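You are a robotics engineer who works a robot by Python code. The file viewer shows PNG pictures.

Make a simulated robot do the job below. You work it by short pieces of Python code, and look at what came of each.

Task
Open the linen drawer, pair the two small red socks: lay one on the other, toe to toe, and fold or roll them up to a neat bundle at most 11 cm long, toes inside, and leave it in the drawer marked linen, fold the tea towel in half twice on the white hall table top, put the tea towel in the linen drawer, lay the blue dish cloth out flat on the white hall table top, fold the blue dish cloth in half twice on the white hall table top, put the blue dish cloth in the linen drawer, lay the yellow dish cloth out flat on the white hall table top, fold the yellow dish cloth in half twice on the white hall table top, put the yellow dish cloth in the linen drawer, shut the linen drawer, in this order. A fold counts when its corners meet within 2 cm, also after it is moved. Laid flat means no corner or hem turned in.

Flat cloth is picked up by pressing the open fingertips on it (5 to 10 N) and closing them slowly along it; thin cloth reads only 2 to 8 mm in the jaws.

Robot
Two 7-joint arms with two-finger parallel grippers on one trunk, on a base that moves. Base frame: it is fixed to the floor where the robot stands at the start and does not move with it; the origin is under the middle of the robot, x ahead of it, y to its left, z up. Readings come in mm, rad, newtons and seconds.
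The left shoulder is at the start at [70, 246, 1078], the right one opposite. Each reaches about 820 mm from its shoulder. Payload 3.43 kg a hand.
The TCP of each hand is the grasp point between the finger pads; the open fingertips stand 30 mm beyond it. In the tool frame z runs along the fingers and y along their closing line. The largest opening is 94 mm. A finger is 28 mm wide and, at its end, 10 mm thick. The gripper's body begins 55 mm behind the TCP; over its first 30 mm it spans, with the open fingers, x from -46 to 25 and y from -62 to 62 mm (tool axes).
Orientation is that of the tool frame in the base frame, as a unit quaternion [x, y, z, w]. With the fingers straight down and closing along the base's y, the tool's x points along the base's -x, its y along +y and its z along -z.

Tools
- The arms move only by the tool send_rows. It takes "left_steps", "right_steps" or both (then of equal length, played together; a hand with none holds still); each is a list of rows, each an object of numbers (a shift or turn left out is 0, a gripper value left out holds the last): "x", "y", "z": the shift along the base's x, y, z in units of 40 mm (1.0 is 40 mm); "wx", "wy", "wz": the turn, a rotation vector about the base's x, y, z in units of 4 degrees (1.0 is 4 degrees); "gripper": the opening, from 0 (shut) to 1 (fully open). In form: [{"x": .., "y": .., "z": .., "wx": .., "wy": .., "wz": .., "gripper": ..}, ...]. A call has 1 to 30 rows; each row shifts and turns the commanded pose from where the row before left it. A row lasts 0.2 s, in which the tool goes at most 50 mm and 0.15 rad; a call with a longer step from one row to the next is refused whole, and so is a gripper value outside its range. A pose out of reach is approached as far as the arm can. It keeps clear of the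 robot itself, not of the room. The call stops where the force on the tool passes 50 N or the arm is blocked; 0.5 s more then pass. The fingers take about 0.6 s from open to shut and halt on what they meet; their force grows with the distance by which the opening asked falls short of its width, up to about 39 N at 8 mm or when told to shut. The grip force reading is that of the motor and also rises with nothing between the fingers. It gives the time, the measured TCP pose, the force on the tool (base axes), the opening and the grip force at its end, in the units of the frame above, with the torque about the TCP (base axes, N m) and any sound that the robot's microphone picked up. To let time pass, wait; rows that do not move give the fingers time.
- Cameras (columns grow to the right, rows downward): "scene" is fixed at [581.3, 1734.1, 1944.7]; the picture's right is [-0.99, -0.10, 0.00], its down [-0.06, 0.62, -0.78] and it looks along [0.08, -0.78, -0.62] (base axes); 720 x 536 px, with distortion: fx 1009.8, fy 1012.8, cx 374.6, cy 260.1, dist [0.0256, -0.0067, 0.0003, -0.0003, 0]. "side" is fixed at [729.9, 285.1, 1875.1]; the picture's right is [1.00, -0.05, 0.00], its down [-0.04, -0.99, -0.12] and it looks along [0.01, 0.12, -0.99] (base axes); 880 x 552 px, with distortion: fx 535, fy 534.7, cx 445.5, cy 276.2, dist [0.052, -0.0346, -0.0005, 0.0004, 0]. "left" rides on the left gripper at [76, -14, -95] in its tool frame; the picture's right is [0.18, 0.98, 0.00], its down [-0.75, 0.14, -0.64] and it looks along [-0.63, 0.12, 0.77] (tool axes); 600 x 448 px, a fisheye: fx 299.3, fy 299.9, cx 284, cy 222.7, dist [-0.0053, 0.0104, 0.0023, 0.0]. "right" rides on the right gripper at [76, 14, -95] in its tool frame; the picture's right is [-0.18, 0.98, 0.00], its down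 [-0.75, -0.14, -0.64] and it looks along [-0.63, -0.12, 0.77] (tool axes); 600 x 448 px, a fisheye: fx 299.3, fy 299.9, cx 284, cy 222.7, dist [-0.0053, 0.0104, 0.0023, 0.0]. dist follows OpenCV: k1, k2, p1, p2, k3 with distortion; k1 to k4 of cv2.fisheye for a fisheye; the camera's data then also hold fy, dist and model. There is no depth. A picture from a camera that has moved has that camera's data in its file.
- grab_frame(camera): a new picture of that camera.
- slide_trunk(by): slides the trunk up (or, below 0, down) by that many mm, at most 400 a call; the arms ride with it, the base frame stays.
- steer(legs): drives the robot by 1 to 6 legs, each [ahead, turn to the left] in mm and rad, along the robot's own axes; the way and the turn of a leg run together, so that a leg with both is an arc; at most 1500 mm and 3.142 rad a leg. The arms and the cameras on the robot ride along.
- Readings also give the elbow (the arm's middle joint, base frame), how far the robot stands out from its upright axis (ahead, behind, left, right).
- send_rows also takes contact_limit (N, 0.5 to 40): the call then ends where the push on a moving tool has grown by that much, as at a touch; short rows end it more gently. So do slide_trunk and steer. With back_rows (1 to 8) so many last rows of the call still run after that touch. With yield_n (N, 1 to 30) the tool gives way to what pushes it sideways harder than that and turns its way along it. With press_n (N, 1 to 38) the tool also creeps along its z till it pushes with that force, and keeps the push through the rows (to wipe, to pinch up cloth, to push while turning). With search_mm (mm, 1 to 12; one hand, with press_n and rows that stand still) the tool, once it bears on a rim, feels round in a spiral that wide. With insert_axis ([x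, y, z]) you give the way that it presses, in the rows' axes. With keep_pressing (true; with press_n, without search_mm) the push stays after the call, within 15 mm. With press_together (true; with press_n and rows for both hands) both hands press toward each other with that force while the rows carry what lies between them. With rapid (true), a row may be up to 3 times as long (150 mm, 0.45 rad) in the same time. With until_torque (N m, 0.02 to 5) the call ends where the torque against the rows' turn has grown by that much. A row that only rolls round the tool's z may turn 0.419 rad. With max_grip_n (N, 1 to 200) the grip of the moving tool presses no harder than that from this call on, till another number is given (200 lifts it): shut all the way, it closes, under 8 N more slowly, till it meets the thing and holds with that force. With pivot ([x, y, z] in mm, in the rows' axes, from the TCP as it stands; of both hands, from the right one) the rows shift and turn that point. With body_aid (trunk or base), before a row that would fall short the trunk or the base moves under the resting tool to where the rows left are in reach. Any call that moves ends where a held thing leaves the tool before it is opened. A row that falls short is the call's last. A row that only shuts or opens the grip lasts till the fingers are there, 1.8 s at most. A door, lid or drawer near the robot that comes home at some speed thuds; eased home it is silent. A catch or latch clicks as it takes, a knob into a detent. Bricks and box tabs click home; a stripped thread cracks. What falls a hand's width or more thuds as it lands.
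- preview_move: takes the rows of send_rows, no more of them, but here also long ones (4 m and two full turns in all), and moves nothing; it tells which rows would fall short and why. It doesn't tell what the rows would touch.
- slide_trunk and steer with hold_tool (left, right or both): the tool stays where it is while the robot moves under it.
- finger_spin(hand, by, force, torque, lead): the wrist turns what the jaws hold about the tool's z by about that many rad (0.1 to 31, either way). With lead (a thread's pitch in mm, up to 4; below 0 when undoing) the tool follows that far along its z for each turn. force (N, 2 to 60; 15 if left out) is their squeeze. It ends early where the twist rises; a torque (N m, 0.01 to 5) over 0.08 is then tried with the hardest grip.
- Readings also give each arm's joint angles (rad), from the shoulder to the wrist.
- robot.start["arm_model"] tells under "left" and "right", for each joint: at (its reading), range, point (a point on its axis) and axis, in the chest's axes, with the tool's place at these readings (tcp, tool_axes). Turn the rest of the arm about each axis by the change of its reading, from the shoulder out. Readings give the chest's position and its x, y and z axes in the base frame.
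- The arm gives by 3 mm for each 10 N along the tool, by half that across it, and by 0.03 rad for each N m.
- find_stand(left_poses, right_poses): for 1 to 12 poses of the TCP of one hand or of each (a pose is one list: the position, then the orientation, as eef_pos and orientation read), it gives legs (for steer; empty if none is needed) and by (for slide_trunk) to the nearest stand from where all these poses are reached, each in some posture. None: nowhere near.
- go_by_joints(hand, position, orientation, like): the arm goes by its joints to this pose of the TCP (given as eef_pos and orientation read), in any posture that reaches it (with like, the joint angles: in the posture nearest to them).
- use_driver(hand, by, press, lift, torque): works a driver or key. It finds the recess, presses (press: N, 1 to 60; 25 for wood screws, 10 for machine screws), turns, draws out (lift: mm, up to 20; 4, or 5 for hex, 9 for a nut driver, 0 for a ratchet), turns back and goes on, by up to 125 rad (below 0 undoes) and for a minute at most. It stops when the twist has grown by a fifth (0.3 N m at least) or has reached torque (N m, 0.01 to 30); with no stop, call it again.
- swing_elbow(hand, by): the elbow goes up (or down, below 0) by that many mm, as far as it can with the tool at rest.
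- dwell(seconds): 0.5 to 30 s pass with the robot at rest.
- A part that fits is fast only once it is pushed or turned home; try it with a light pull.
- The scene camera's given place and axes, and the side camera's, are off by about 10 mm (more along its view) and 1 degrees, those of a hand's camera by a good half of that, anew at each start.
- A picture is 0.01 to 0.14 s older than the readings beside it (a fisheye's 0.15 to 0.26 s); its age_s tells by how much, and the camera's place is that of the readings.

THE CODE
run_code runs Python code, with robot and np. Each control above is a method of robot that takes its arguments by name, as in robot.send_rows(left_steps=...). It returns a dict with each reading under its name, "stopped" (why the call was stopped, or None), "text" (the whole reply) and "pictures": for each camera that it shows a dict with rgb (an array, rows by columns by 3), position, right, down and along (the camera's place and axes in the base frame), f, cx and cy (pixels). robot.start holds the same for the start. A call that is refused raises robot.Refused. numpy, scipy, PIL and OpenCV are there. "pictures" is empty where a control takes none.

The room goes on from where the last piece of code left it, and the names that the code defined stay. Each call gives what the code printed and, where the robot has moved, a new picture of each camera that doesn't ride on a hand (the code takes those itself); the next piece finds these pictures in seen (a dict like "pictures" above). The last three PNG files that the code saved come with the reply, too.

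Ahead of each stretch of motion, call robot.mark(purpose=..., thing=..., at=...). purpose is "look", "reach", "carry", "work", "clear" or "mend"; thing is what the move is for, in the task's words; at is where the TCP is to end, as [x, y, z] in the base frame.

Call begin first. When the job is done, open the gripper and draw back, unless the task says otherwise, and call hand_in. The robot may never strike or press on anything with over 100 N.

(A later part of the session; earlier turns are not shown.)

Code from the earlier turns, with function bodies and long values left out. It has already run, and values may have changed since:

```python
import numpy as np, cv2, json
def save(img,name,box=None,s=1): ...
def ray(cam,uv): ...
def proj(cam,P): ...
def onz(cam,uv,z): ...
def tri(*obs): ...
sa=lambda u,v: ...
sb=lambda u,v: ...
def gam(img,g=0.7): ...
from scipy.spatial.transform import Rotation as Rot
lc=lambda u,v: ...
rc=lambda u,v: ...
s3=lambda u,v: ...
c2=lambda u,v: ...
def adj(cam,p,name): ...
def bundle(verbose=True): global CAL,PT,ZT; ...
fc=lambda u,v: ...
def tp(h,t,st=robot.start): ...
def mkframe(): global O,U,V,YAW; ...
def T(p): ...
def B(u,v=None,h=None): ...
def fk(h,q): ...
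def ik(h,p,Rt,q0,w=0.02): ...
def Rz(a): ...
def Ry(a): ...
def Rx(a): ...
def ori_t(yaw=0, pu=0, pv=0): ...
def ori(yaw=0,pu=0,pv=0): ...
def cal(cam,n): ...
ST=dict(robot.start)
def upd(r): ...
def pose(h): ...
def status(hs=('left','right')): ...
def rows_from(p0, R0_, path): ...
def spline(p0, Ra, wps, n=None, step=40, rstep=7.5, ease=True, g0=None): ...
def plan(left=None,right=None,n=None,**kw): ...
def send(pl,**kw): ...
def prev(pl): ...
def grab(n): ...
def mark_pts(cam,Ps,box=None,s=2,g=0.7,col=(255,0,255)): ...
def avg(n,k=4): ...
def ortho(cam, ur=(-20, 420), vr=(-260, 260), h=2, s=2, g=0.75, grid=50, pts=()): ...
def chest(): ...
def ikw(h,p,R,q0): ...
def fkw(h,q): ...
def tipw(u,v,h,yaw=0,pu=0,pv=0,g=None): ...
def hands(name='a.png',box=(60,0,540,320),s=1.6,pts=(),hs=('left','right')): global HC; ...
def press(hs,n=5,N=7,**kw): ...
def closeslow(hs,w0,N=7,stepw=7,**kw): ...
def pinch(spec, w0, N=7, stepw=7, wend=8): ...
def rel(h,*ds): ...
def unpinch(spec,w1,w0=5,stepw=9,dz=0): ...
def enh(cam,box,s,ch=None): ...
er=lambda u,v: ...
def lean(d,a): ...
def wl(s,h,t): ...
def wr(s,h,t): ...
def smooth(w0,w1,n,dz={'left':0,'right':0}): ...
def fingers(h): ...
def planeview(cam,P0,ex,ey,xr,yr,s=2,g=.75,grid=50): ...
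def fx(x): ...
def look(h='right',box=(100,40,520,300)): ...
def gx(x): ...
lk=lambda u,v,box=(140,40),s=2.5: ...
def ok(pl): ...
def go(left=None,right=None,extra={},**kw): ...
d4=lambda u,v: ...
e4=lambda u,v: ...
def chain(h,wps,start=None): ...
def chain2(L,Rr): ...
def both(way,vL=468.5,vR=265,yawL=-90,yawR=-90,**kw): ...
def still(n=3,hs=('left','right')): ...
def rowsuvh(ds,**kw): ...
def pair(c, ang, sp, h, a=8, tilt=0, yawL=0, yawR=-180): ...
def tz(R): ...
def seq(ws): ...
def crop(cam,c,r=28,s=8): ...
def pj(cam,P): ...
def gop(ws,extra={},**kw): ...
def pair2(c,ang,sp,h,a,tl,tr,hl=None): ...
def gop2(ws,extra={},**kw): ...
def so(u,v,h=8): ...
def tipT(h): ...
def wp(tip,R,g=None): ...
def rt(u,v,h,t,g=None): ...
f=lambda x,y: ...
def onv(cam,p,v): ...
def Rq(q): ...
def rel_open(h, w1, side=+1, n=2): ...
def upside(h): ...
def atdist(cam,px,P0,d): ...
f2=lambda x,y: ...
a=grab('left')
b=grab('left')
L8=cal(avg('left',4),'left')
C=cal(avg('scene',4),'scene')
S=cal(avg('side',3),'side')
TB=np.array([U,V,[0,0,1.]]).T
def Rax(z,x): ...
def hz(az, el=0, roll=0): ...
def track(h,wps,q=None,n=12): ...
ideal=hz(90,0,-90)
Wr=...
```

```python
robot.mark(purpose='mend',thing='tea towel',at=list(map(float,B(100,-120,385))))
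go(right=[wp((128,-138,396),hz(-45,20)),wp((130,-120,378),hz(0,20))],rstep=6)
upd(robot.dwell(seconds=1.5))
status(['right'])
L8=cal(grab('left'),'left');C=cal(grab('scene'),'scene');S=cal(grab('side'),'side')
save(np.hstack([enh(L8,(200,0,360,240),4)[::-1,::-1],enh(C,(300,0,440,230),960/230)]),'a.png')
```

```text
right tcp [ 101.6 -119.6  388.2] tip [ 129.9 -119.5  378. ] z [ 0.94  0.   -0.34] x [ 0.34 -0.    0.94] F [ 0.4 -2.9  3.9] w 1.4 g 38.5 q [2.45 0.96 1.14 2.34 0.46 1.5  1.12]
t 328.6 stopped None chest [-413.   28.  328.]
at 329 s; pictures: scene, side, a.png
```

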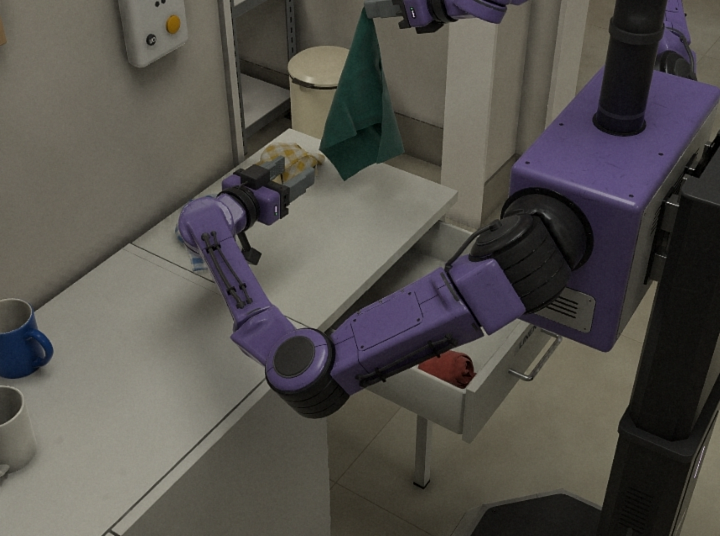

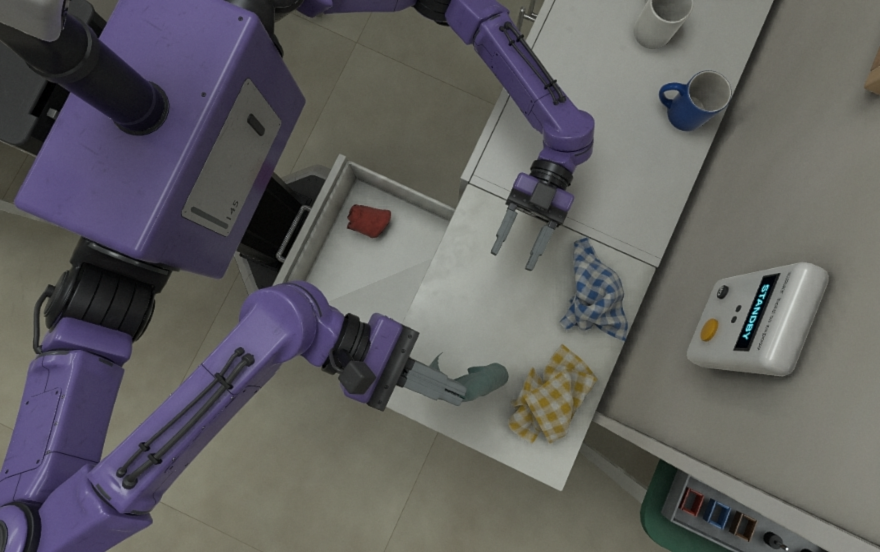

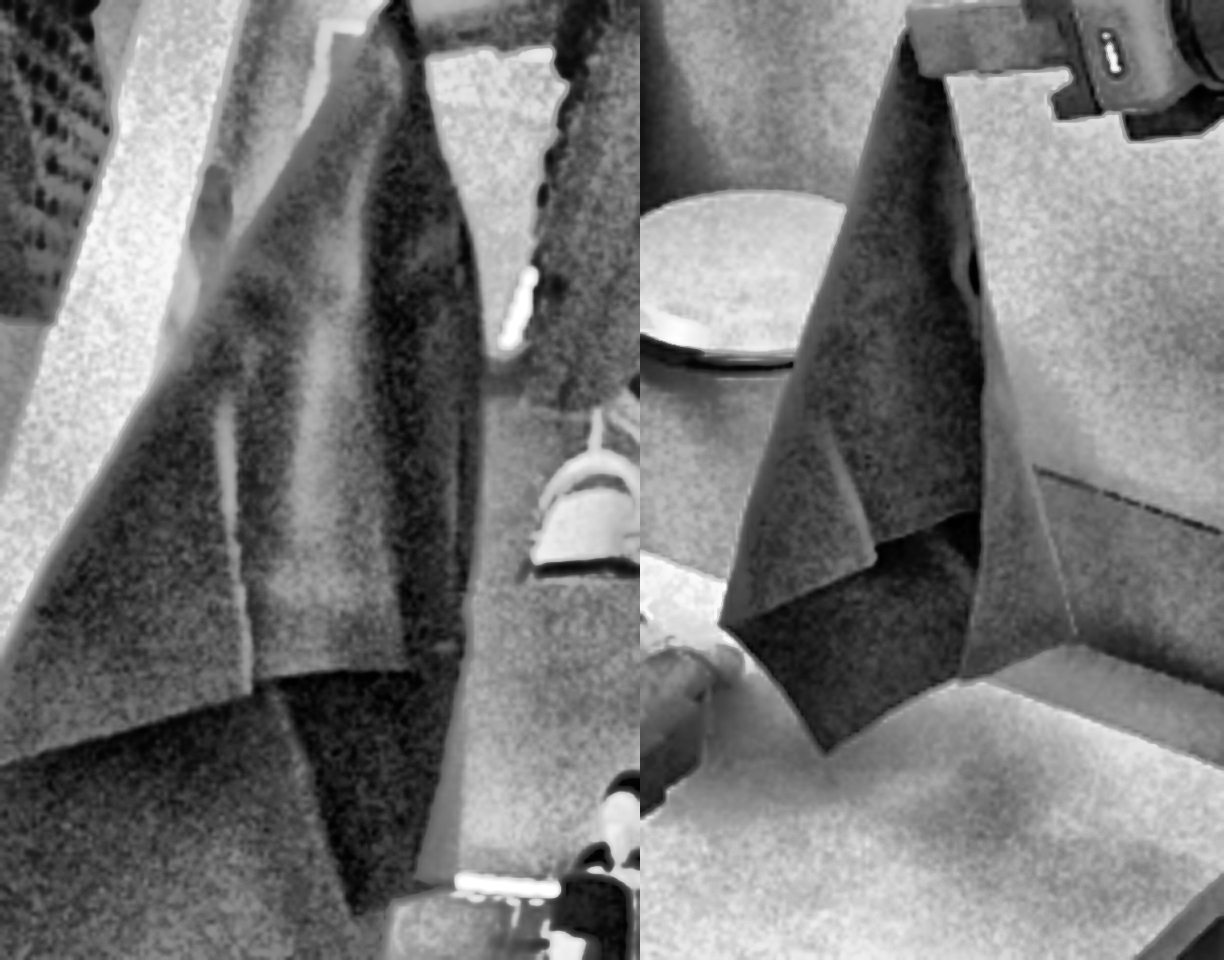

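```python
L8=cal(avg('left',4),'left');C=cal(avg('scene',4),'scene');S=cal(avg('side',4),'side')
save(np.hstack([crop(L8,(255,50),45,9),crop(C,(378,150),27,15),crop(S,(440,362),27,15)]),'a.png')
save(np.hstack([enh(L8,(200,0,360,240),4)[::-1,::-1],enh(C,(300,0,440,230),960/230)]),'b.png')
```

```text
at 329 s; pictures: b.png
```

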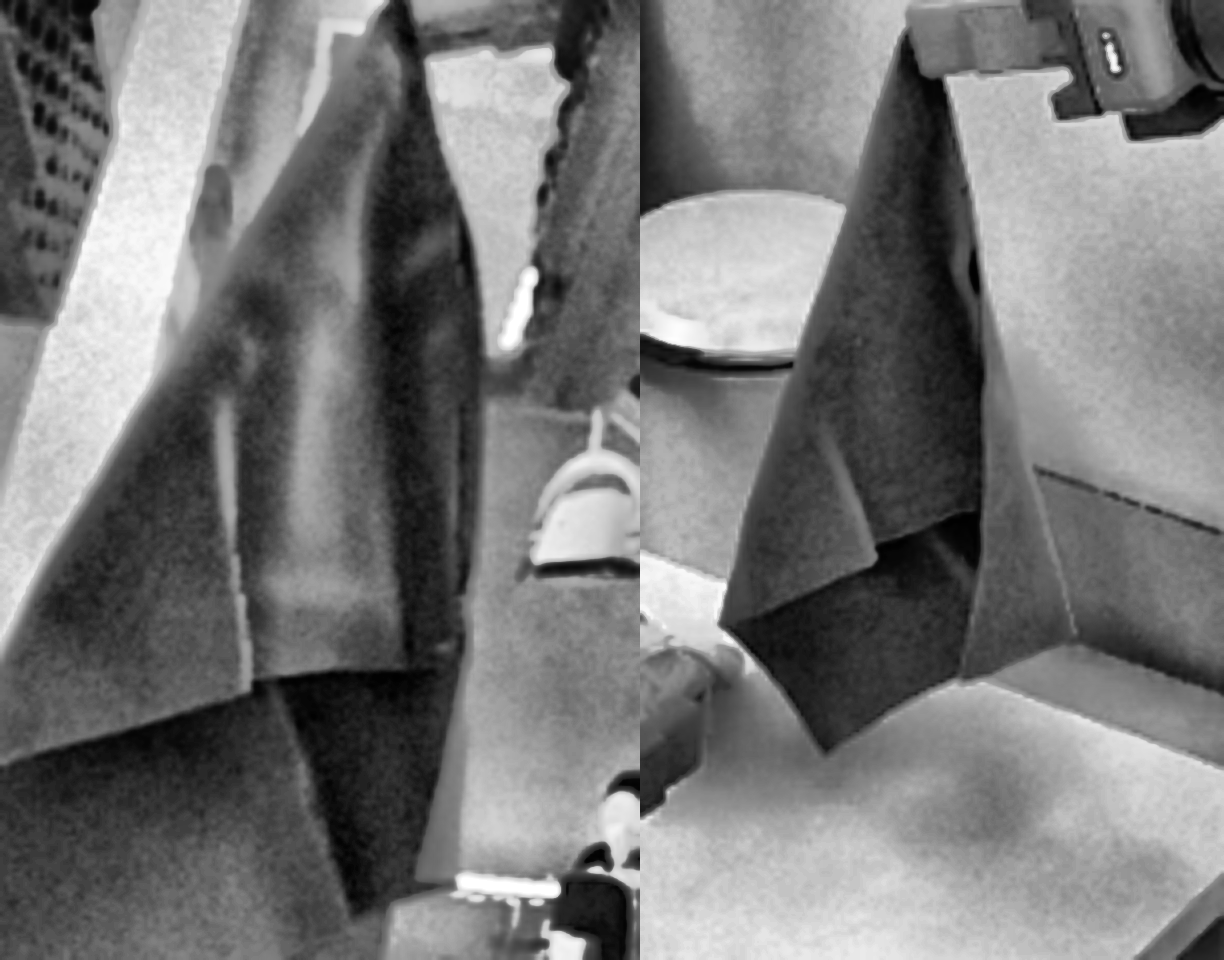

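```python
fl=lambda x,y:(360-x/4-.6,240-y/4-.6);fs=lambda x,y:(300+(x-640)/4.174-.4,y/4.174-.4)
p,res=tri((L8,fl(417,880)),(C,fs(961,681)),(S,(440,352)));print('LL',T(p).round(1),res)
p,res=tri((L8,fl(417,880)),(C,fs(961,681)));print('LL',T(p).round(1),res)
print('lobe',T(tri((L8,fl(462,875)),(C,fs(1075,640)))[0]).round(1),'lowest',T(onz(C,fs(826,752),ZT+6)).round(1))
for a in [(435,780),(455,660),(467,590)]:
    print(a,[onv(L8,fl(*a),v).tolist() for v in (-105,)])
save(np.hstack([crop(L8,(250,45),44,9),crop(S,(440,362),22,18)]),'a.png')
print(T(L8['position']).round(1))
```

```text
LL [ 91.1 -91.2 106.3] [1.2 1.9 3. ]
LL [ 92.6 -90.1 106.3] [0.2 0.2]
lobe [  73.5 -148.5  104.4] lowest [ 194.  -133.6    6. ]
(435, 780) [[90.7, -105.0, 131.7]]
(455, 660) [[90.2, -105.0, 163.7]]
(467, 590) [[89.6, -105.0, 182.8]]
[119.8 209.4 123.8]
at 329 s; pictures: a.png
```

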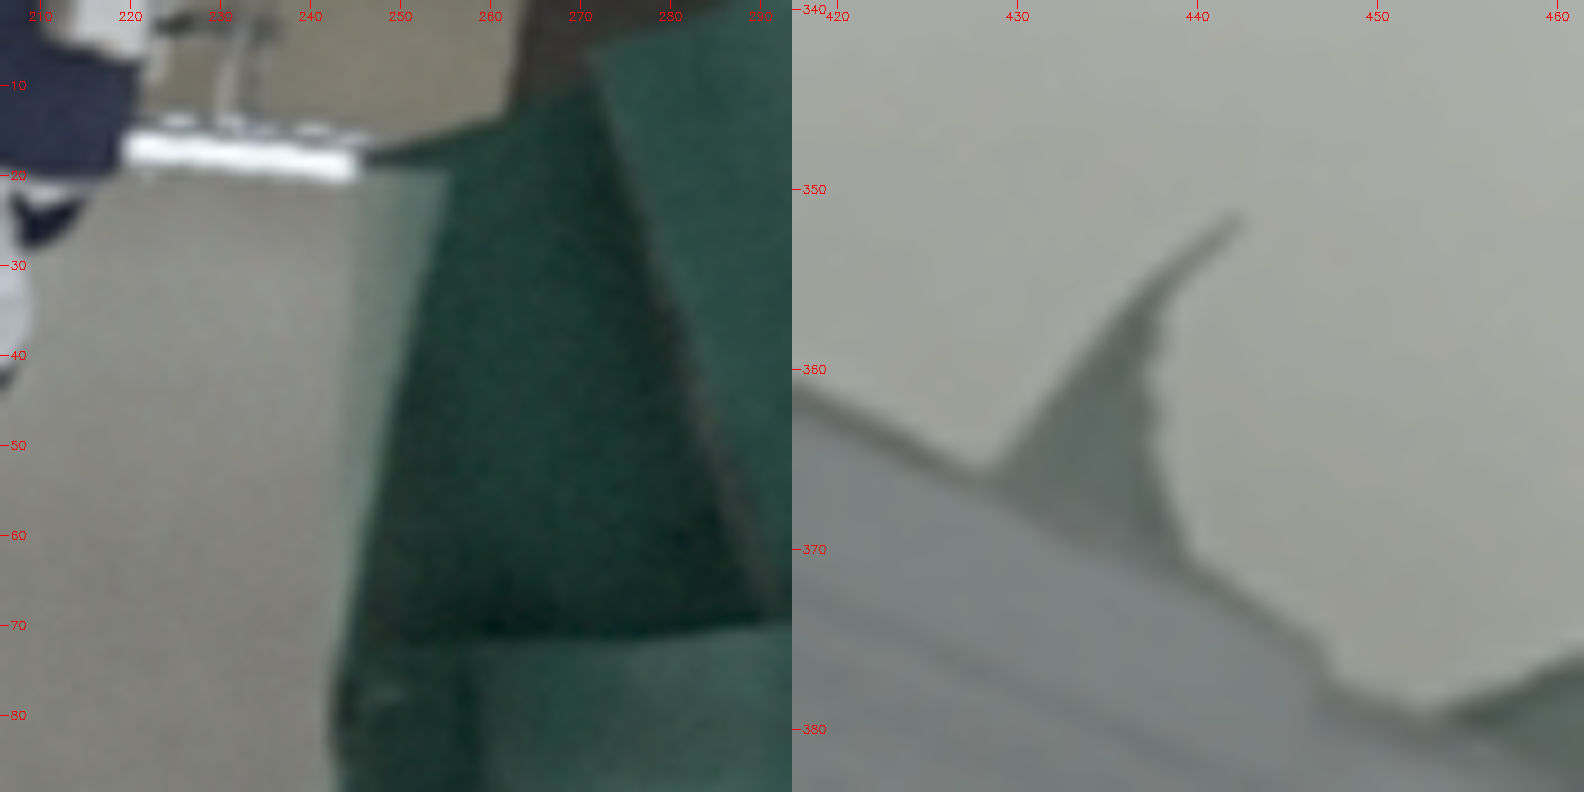

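```python
robot.mark(purpose='reach',thing='tea towel',at=list(map(float,B(94,-80,123))))
RL=hz(-104,10,180)
print(np.round(TB.T@RL,2))
go(left=[wp((112,0,142),hz(-98,8,180),36),wp((99,-62,127),RL,36)],step=30)
L8=cal(grab('left'),'left');i1=mark_pts(L8,[B(92,-90,106)],(150,40,450,300),2.6)
go(left=[wp((87,-109,118.5),RL,36)],step=16)
status(['left'])
L8=cal(avg('left',2),'left');save(np.hstack([i1,mark_pts(L8,[B(92,-90,106)],(150,40,450,300),2.6)]),'a.png')
C=cal(avg('scene',4),'scene');save(enh(C,(300,90,440,200),6),'b.png')
```

```text
[[ 0.04  0.97 -0.24]
 [ 0.17 -0.24 -0.96]
 [-0.98 -0.   -0.17]]
left tcp [ 94.3 -79.9 124.2] tip [  87.1 -108.6  118.9] z [-0.24 -0.96 -0.17] x [ 0.04  0.17 -0.98] F [ 2.7  1.7 -1.7] w 35.6 g 0.1 q [ 0.99  0.24  1.95  1.2  -0.47 -1.18 -1.15]
t 333.3 stopped None chest [-413.   28.  328.]
at 334 s; pictures: scene, side, a.png, b.png
```

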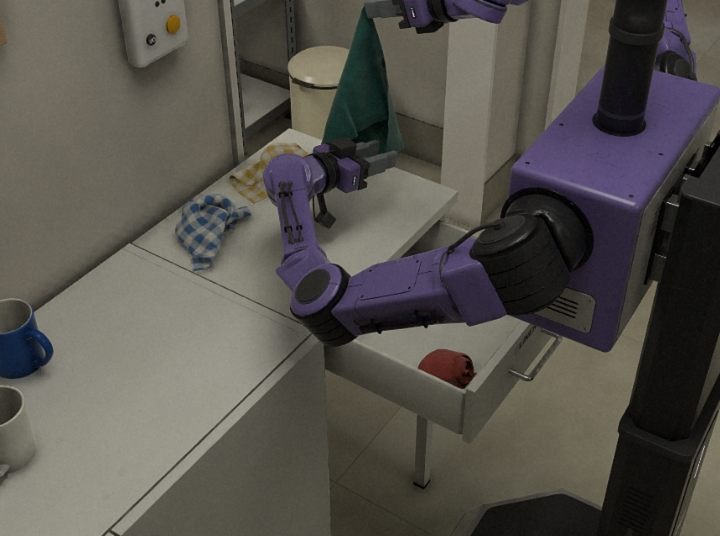

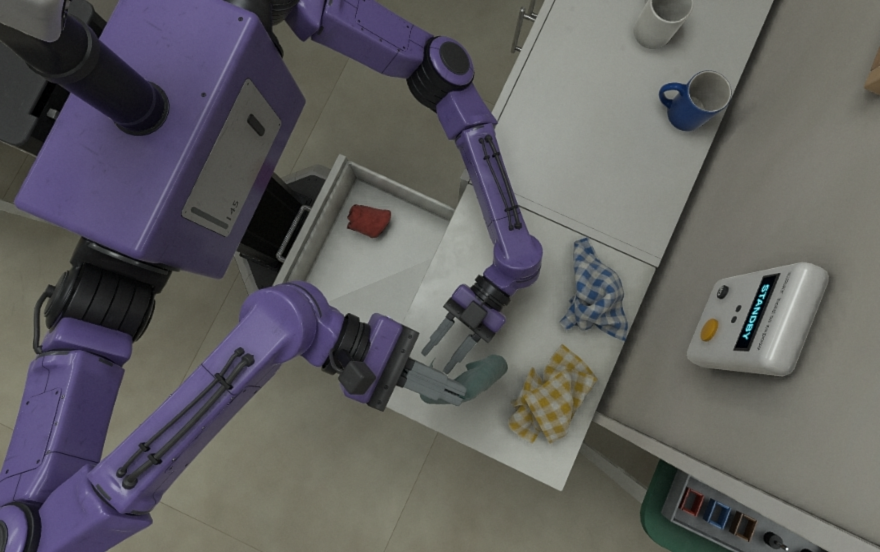

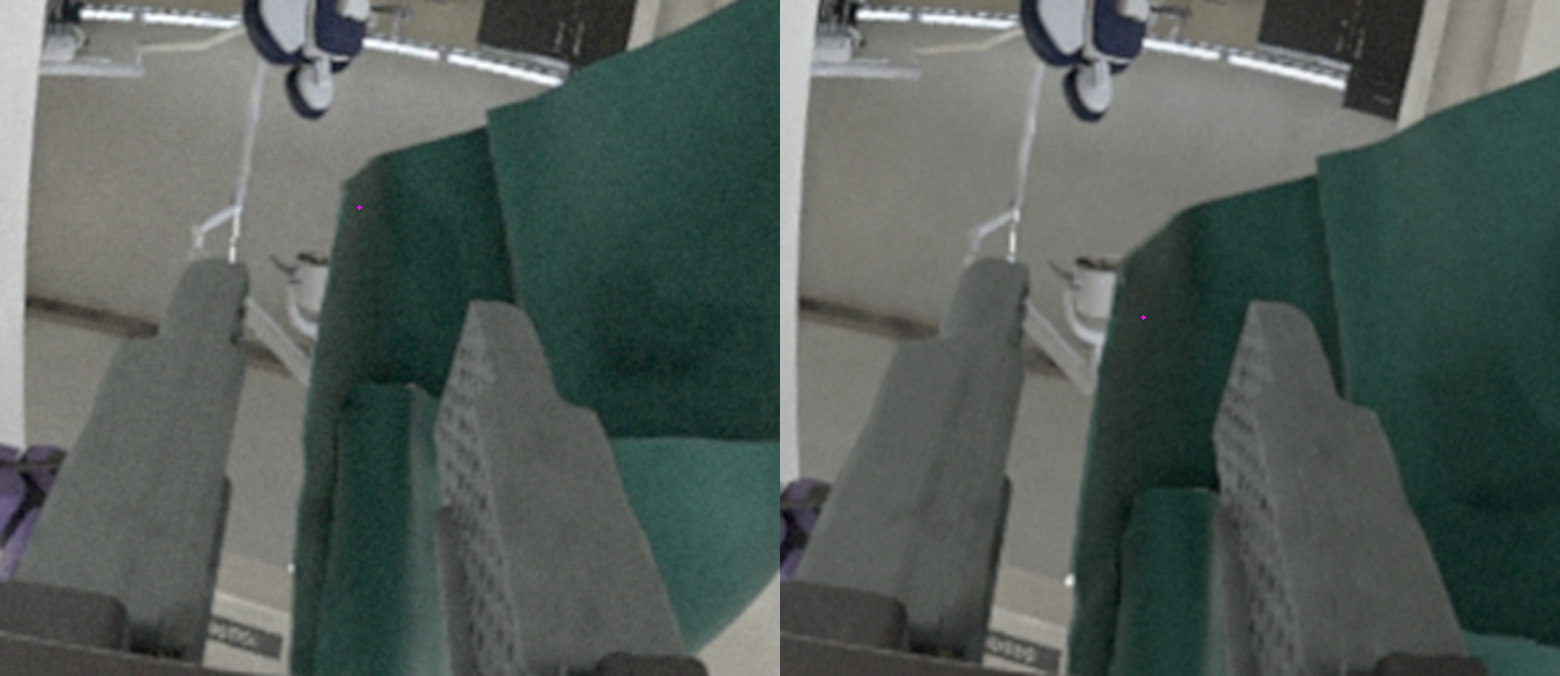

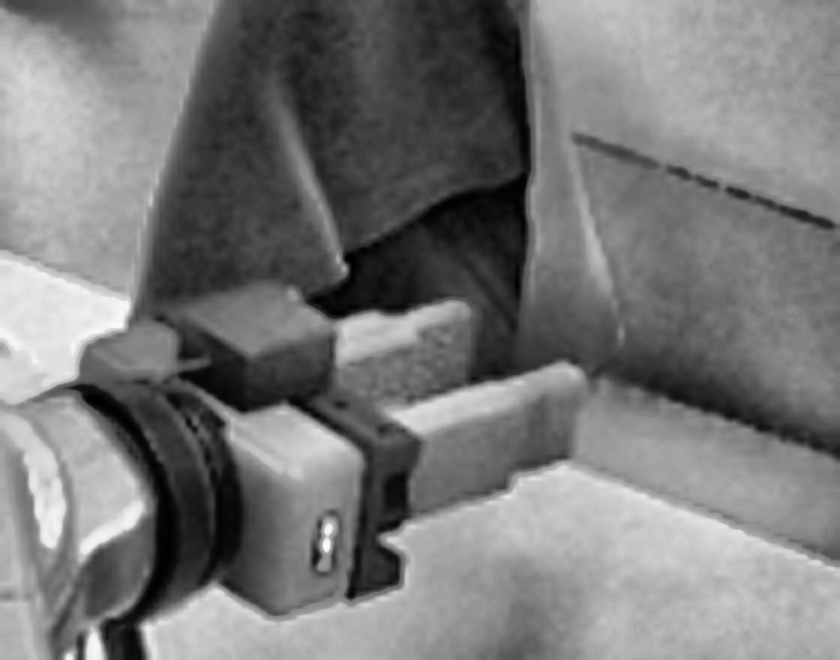

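```python
L8=cal(avg('left',3),'left');C=cal(avg('scene',4),'scene');S=cal(avg('side',4),'side')
r0=ray(L8,(281.5,140.8));pts=[L8['position']+r0*d for d in (130,140,150,160,170)]
print([T(p).round(1).tolist() for p in pts])
save(np.hstack([mark_pts(L8,[],(230,90,350,230),6),mark_pts(C,pts,(350,115,420,185),12)]),'a.png')
save(mark_pts(S,pts,(400,340,520,430),8),'b.png')
```

```text
[[84.0, -110.3, 104.0], [82.2, -119.9, 106.3], [80.4, -129.5, 108.7], [78.6, -139.0, 111.0], [76.8, -148.6, 113.4]]
at 334 s; pictures: a.png, b.png
```

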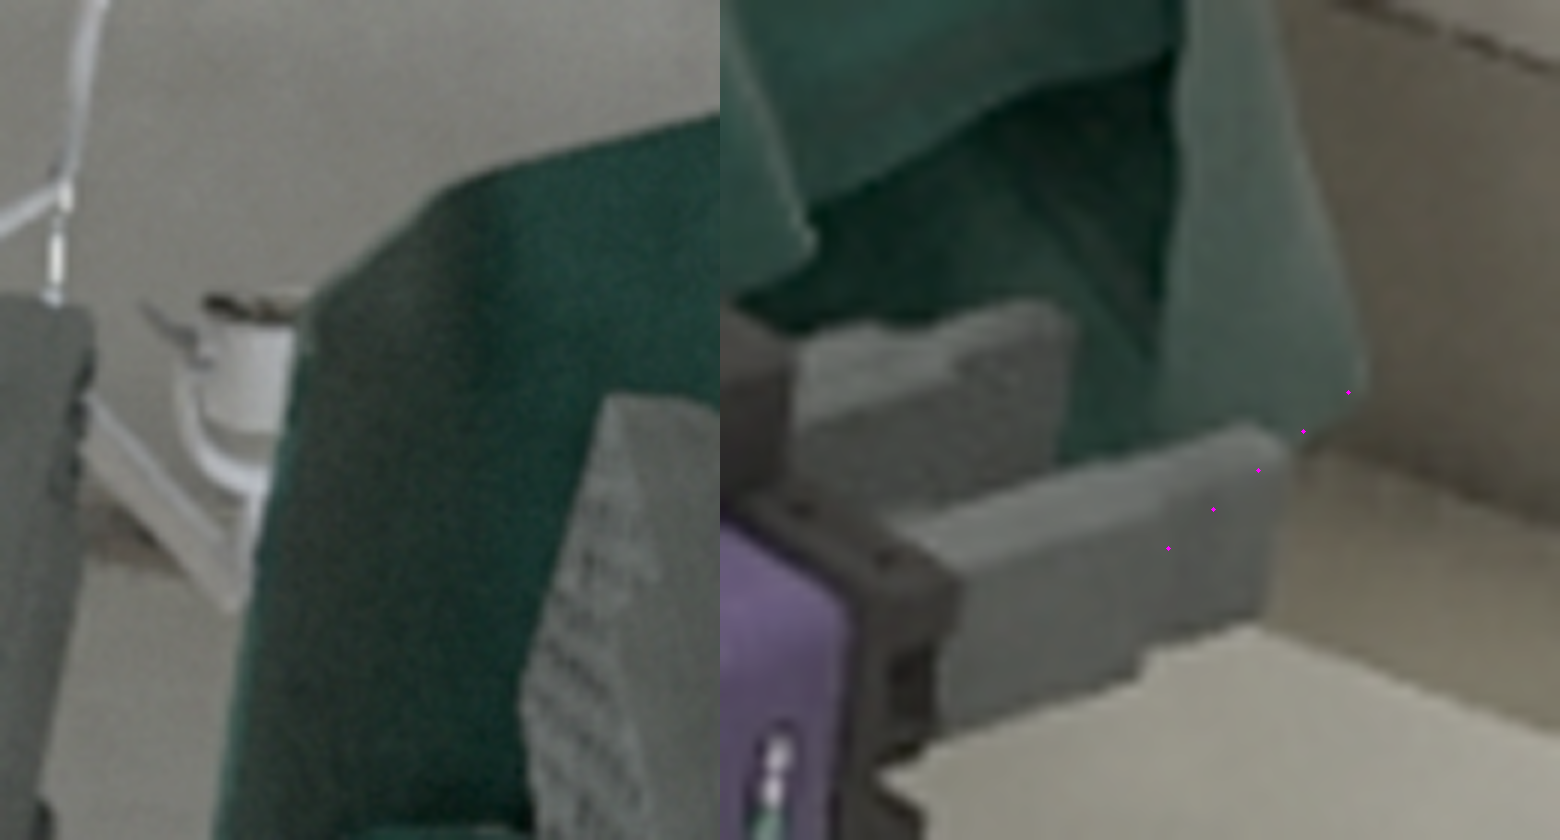

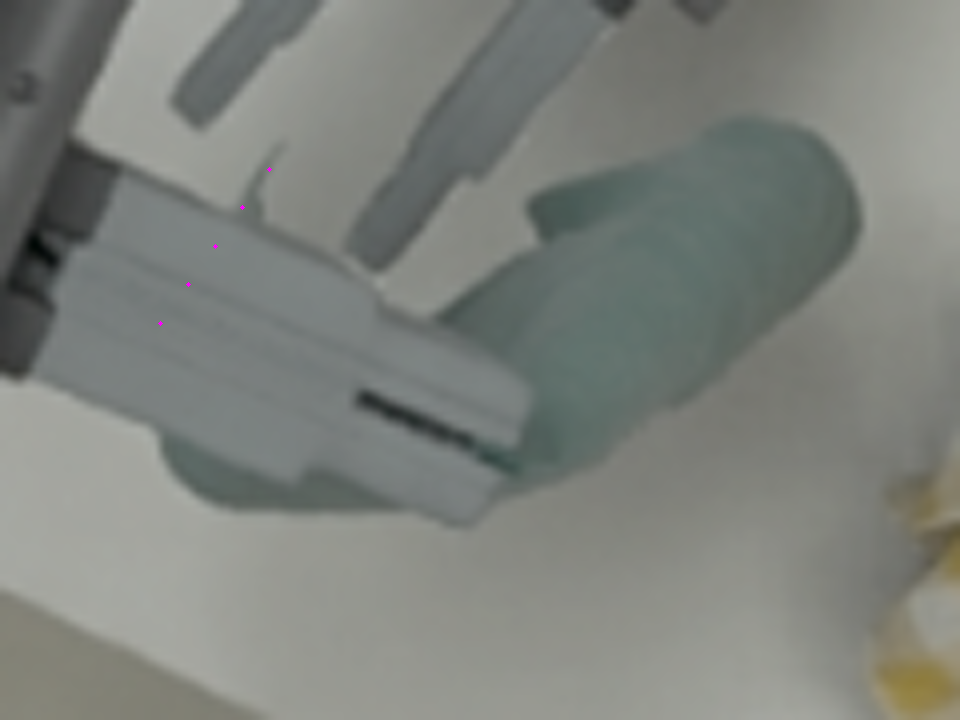

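```python
go(left=[wp((83,-123,115.5),hz(-101,10,180),36)],step=10)
S=cal(grab('side'),'side');i1=mark_pts(S,[],(410,340,480,400),10)
send({'left_steps':[{'gripper':0}]})
status(['left'])
L8=cal(avg('left',2),'left');S=cal(grab('side'),'side')
save(np.hstack([i1,mark_pts(S,[],(410,340,480,400),10),mark_pts(L8,[],(230,110,350,230),5)]),'a.png')
```

```text
left tcp [ 88.4 -93.6 120.6] tip [  82.8 -122.6  115.4] z [-0.19 -0.97 -0.17] x [ 0.03  0.17 -0.98] F [ 1.7  1.1 -1.7] w 5.8 g 38.4 q [ 0.97  0.25  1.93  1.26 -0.53 -1.05 -1.16]
t 336.0 stopped None chest [-413.   28.  328.]
at 338 s; pictures: scene, side, a.png
```

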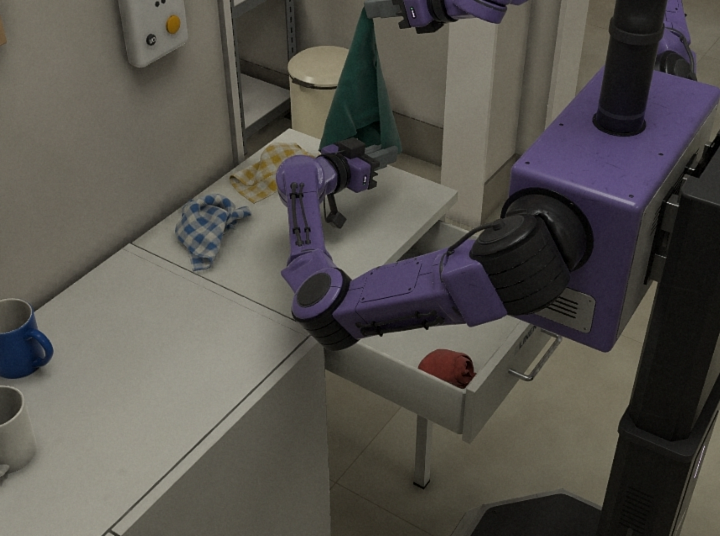

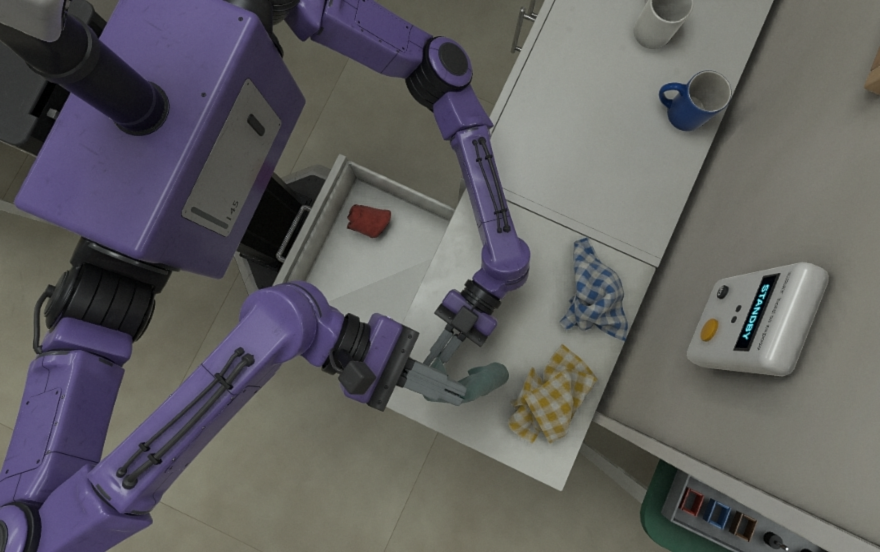

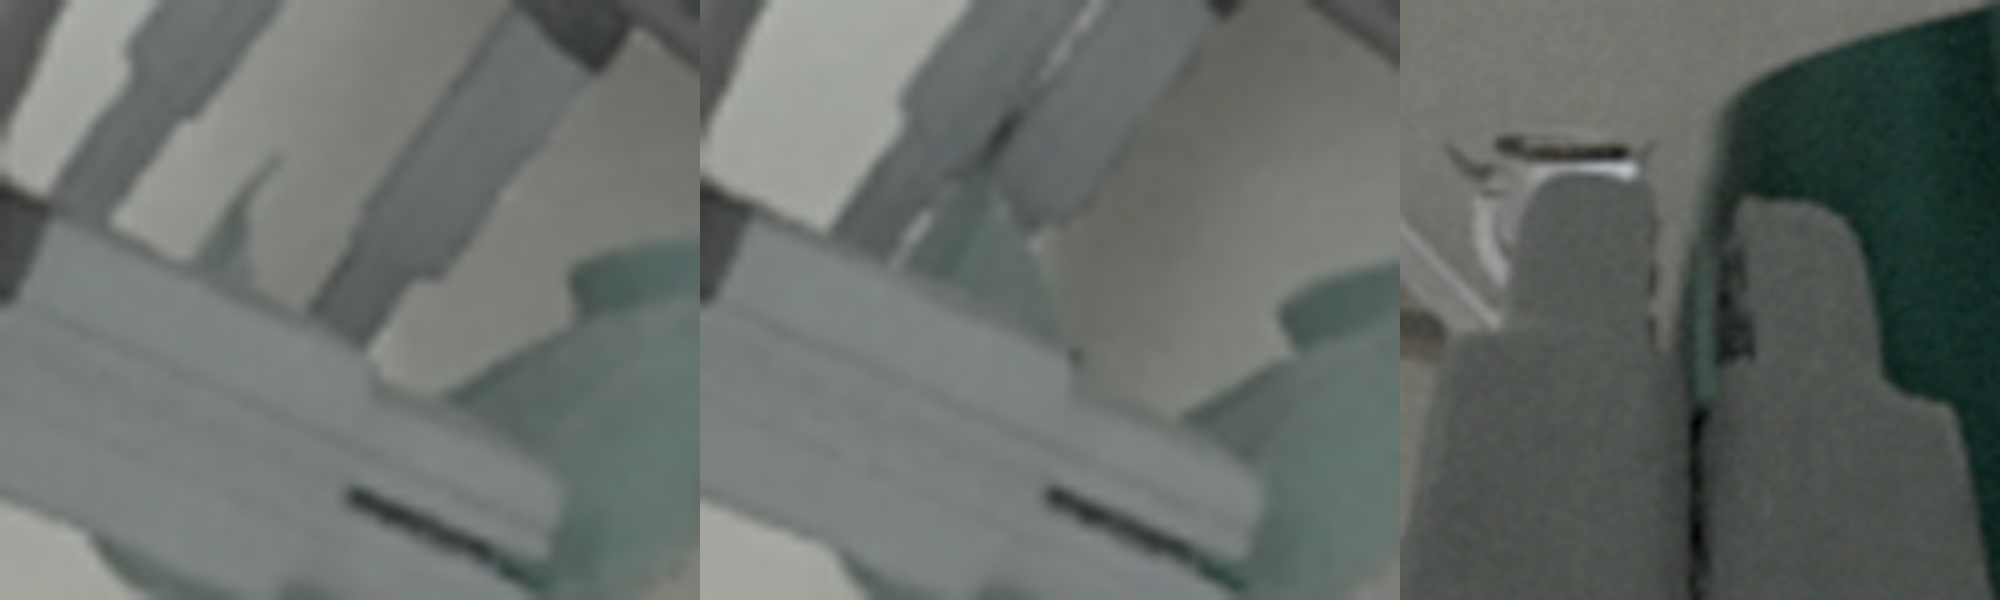

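```python
robot.mark(purpose='carry',thing='tea towel',at=list(map(float,B(60,28,300))))
Lw=[wp((80,-100,140),hz(-98,20,180)),wp((70,-30,190),hz(-93,50,180)),tipw(60,28,268,-90,0,-5)]
Rw=[wp((125,-135,372),hz(12,20)),wp((105,-190,335),hz(45,18)),wp((60,-238,280),hz(85,12))]
pl=plan(left=Lw,right=Rw,step=35,rstep=6)
def gaps(pl):
    out=[];P={h:list(pose(h)) for h in ('left','right')}
    for i in range(len(pl['left_steps'])):
        for h in P:
            r=pl[h+'_steps'][i];P[h][0]=P[h][0]+40*np.array([r.get(a,0) for a in 'xyz']);P[h][1]=Rot.from_rotvec(np.radians([4*r.get(a,0) for a in('wx','wy','wz')])).as_matrix()@P[h][1]
        out.append(np.linalg.norm(P['left'][0]+P['left'][1]@EL-P['right'][0]-P['right'][1]@ER))
    return np.round(out)
EL=np.array([-14,0,8.]);ER=np.array([14,0,30.])
print(gaps(pl),ok(pl))
```

```text
[255. 241. 230. 221. 216. 213. 212. 211. 212. 214. 218. 223. 230. 238. 247. 251.] True
at 339 s; pictures: scene, side
```

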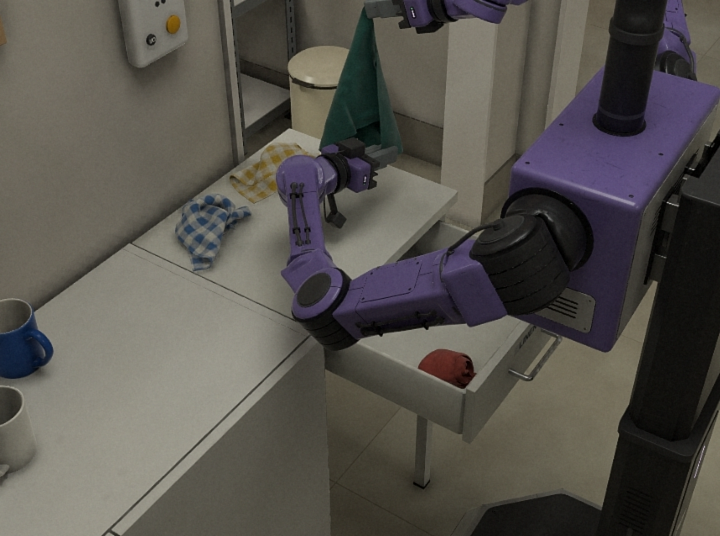

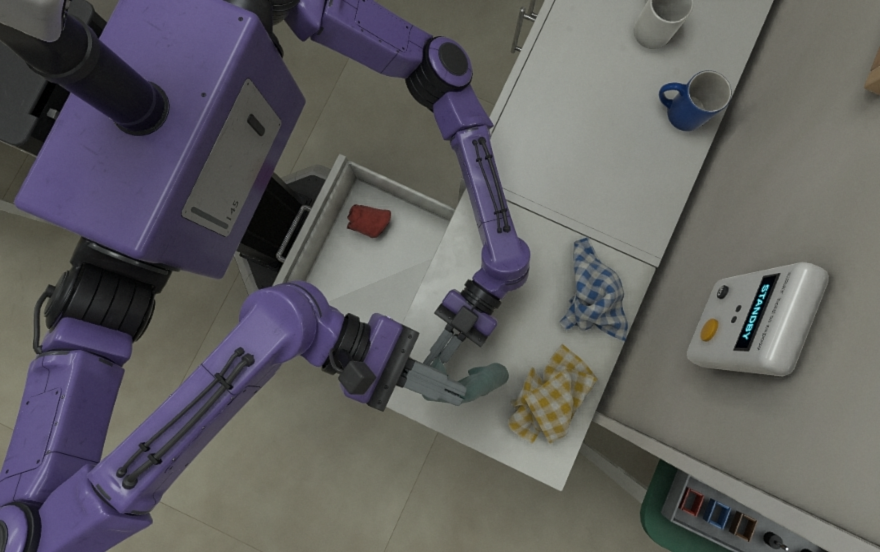

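```python
send(pl);upd(robot.dwell(seconds=.8))
status(['left','right'])
HC={h:cal(grab(h),h) for h in ('left','right')};C=cal(grab('scene'),'scene')
save(np.hstack([mark_pts(HC[h],[],(0,0,600,448),1.4) for h in HC]),'a.png')
save(planeview(C,B(60,0,0),-V,np.array([0,0,1.]),(-90,290),(0,330),s=2.5),'b.png')
```

```text
left tcp [ 60.7  30.1 297.9] tip [ 60.6  27.3 268. ] z [-0.   -0.09 -1.  ] x [ 0.    1.   -0.09] F [ 0.1 -1.2 -1.3] w 5.8 g 39.2 q [ 2.08  0.29  1.4   1.5  -0.46 -1.83  0.14]
right tcp [  57.8 -267.1  286.4] tip [  60.4 -237.9  280.1] z [ 0.09  0.97 -0.21] x [0.01 0.21 0.98] F [ 2.4 -2.2  1.8] w 1.4 g 39.2 q [ 2.35  1.56  0.78  1.77  2.51  1.47 -1.95]
t 347.4 stopped None chest [-413.   28.  328.]
at 350 s; pictures: scene, side, a.png, b.png
```

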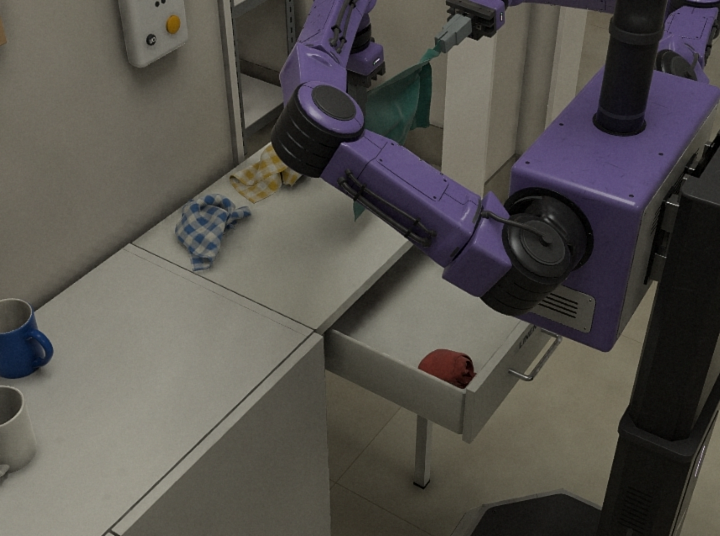

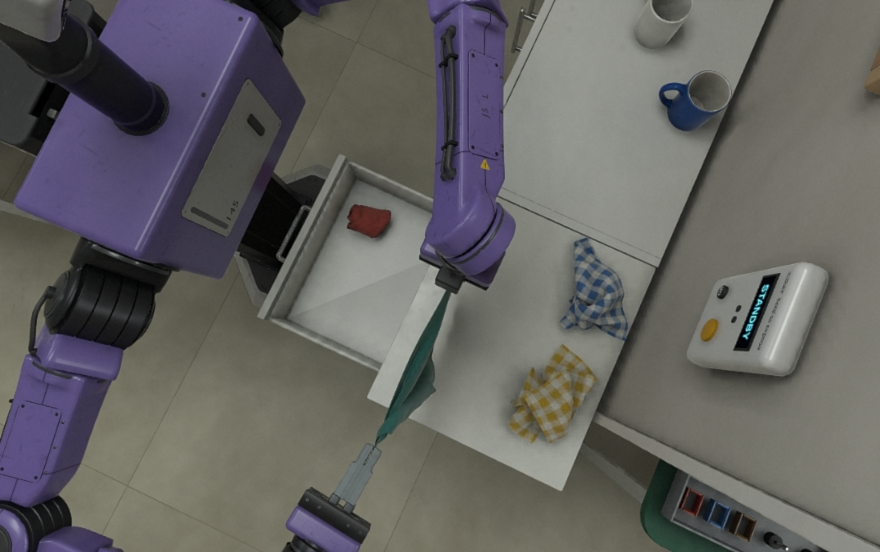

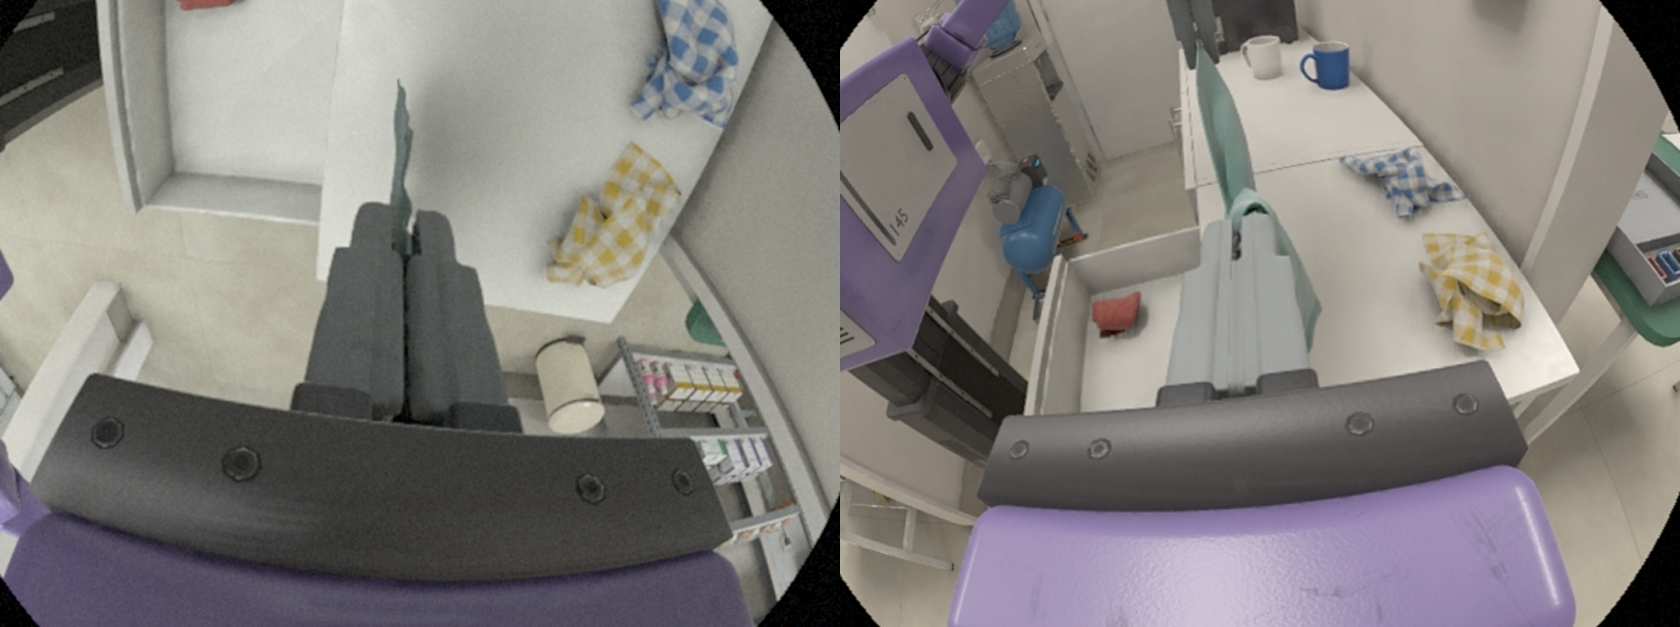

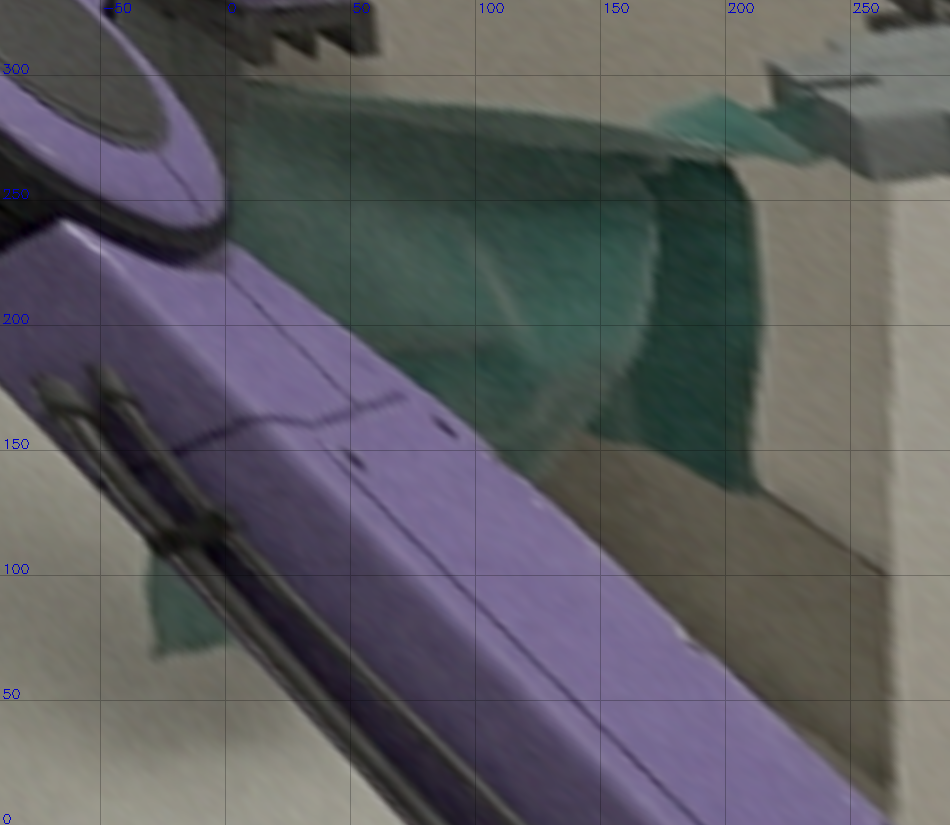

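```python
import inspect
status()
```

```text
left tcp [ 60.7  30.1 297.9] tip [ 60.6  27.3 268. ] z [-0.   -0.09 -1.  ] x [ 0.    1.   -0.09] F [ 0.1 -1.2 -1.3] w 5.8 g 39.2 q [ 2.08  0.29  1.4   1.5  -0.46 -1.83  0.14]
right tcp [  57.8 -267.1  286.4] tip [  60.4 -237.9  280.1] z [ 0.09  0.97 -0.21] x [0.01 0.21 0.98] F [ 2.4 -2.2  1.8] w 1.4 g 39.2 q [ 2.35  1.56  0.78  1.77  2.51  1.47 -1.95]
t 347.4 stopped None chest [-413.   28.  328.]
at 350 s; pictures: none, as the robot has not moved
```

```python
print(EL,ER)
S=cal(avg('side'),'side');C=cal(avg('scene'),'scene')
save(gam(S['rgb'],.7),'s.png',(250,100,650,450),2.5)
save(gam(C['rgb'],.7),'c.png',None,1.5)
hands('a.png',(0,0,600,448),1.4)
```

```text
[-14.   0.   8.] [14.  0. 30.]
at 359 s; pictures: s.png, c.png, a.png
```

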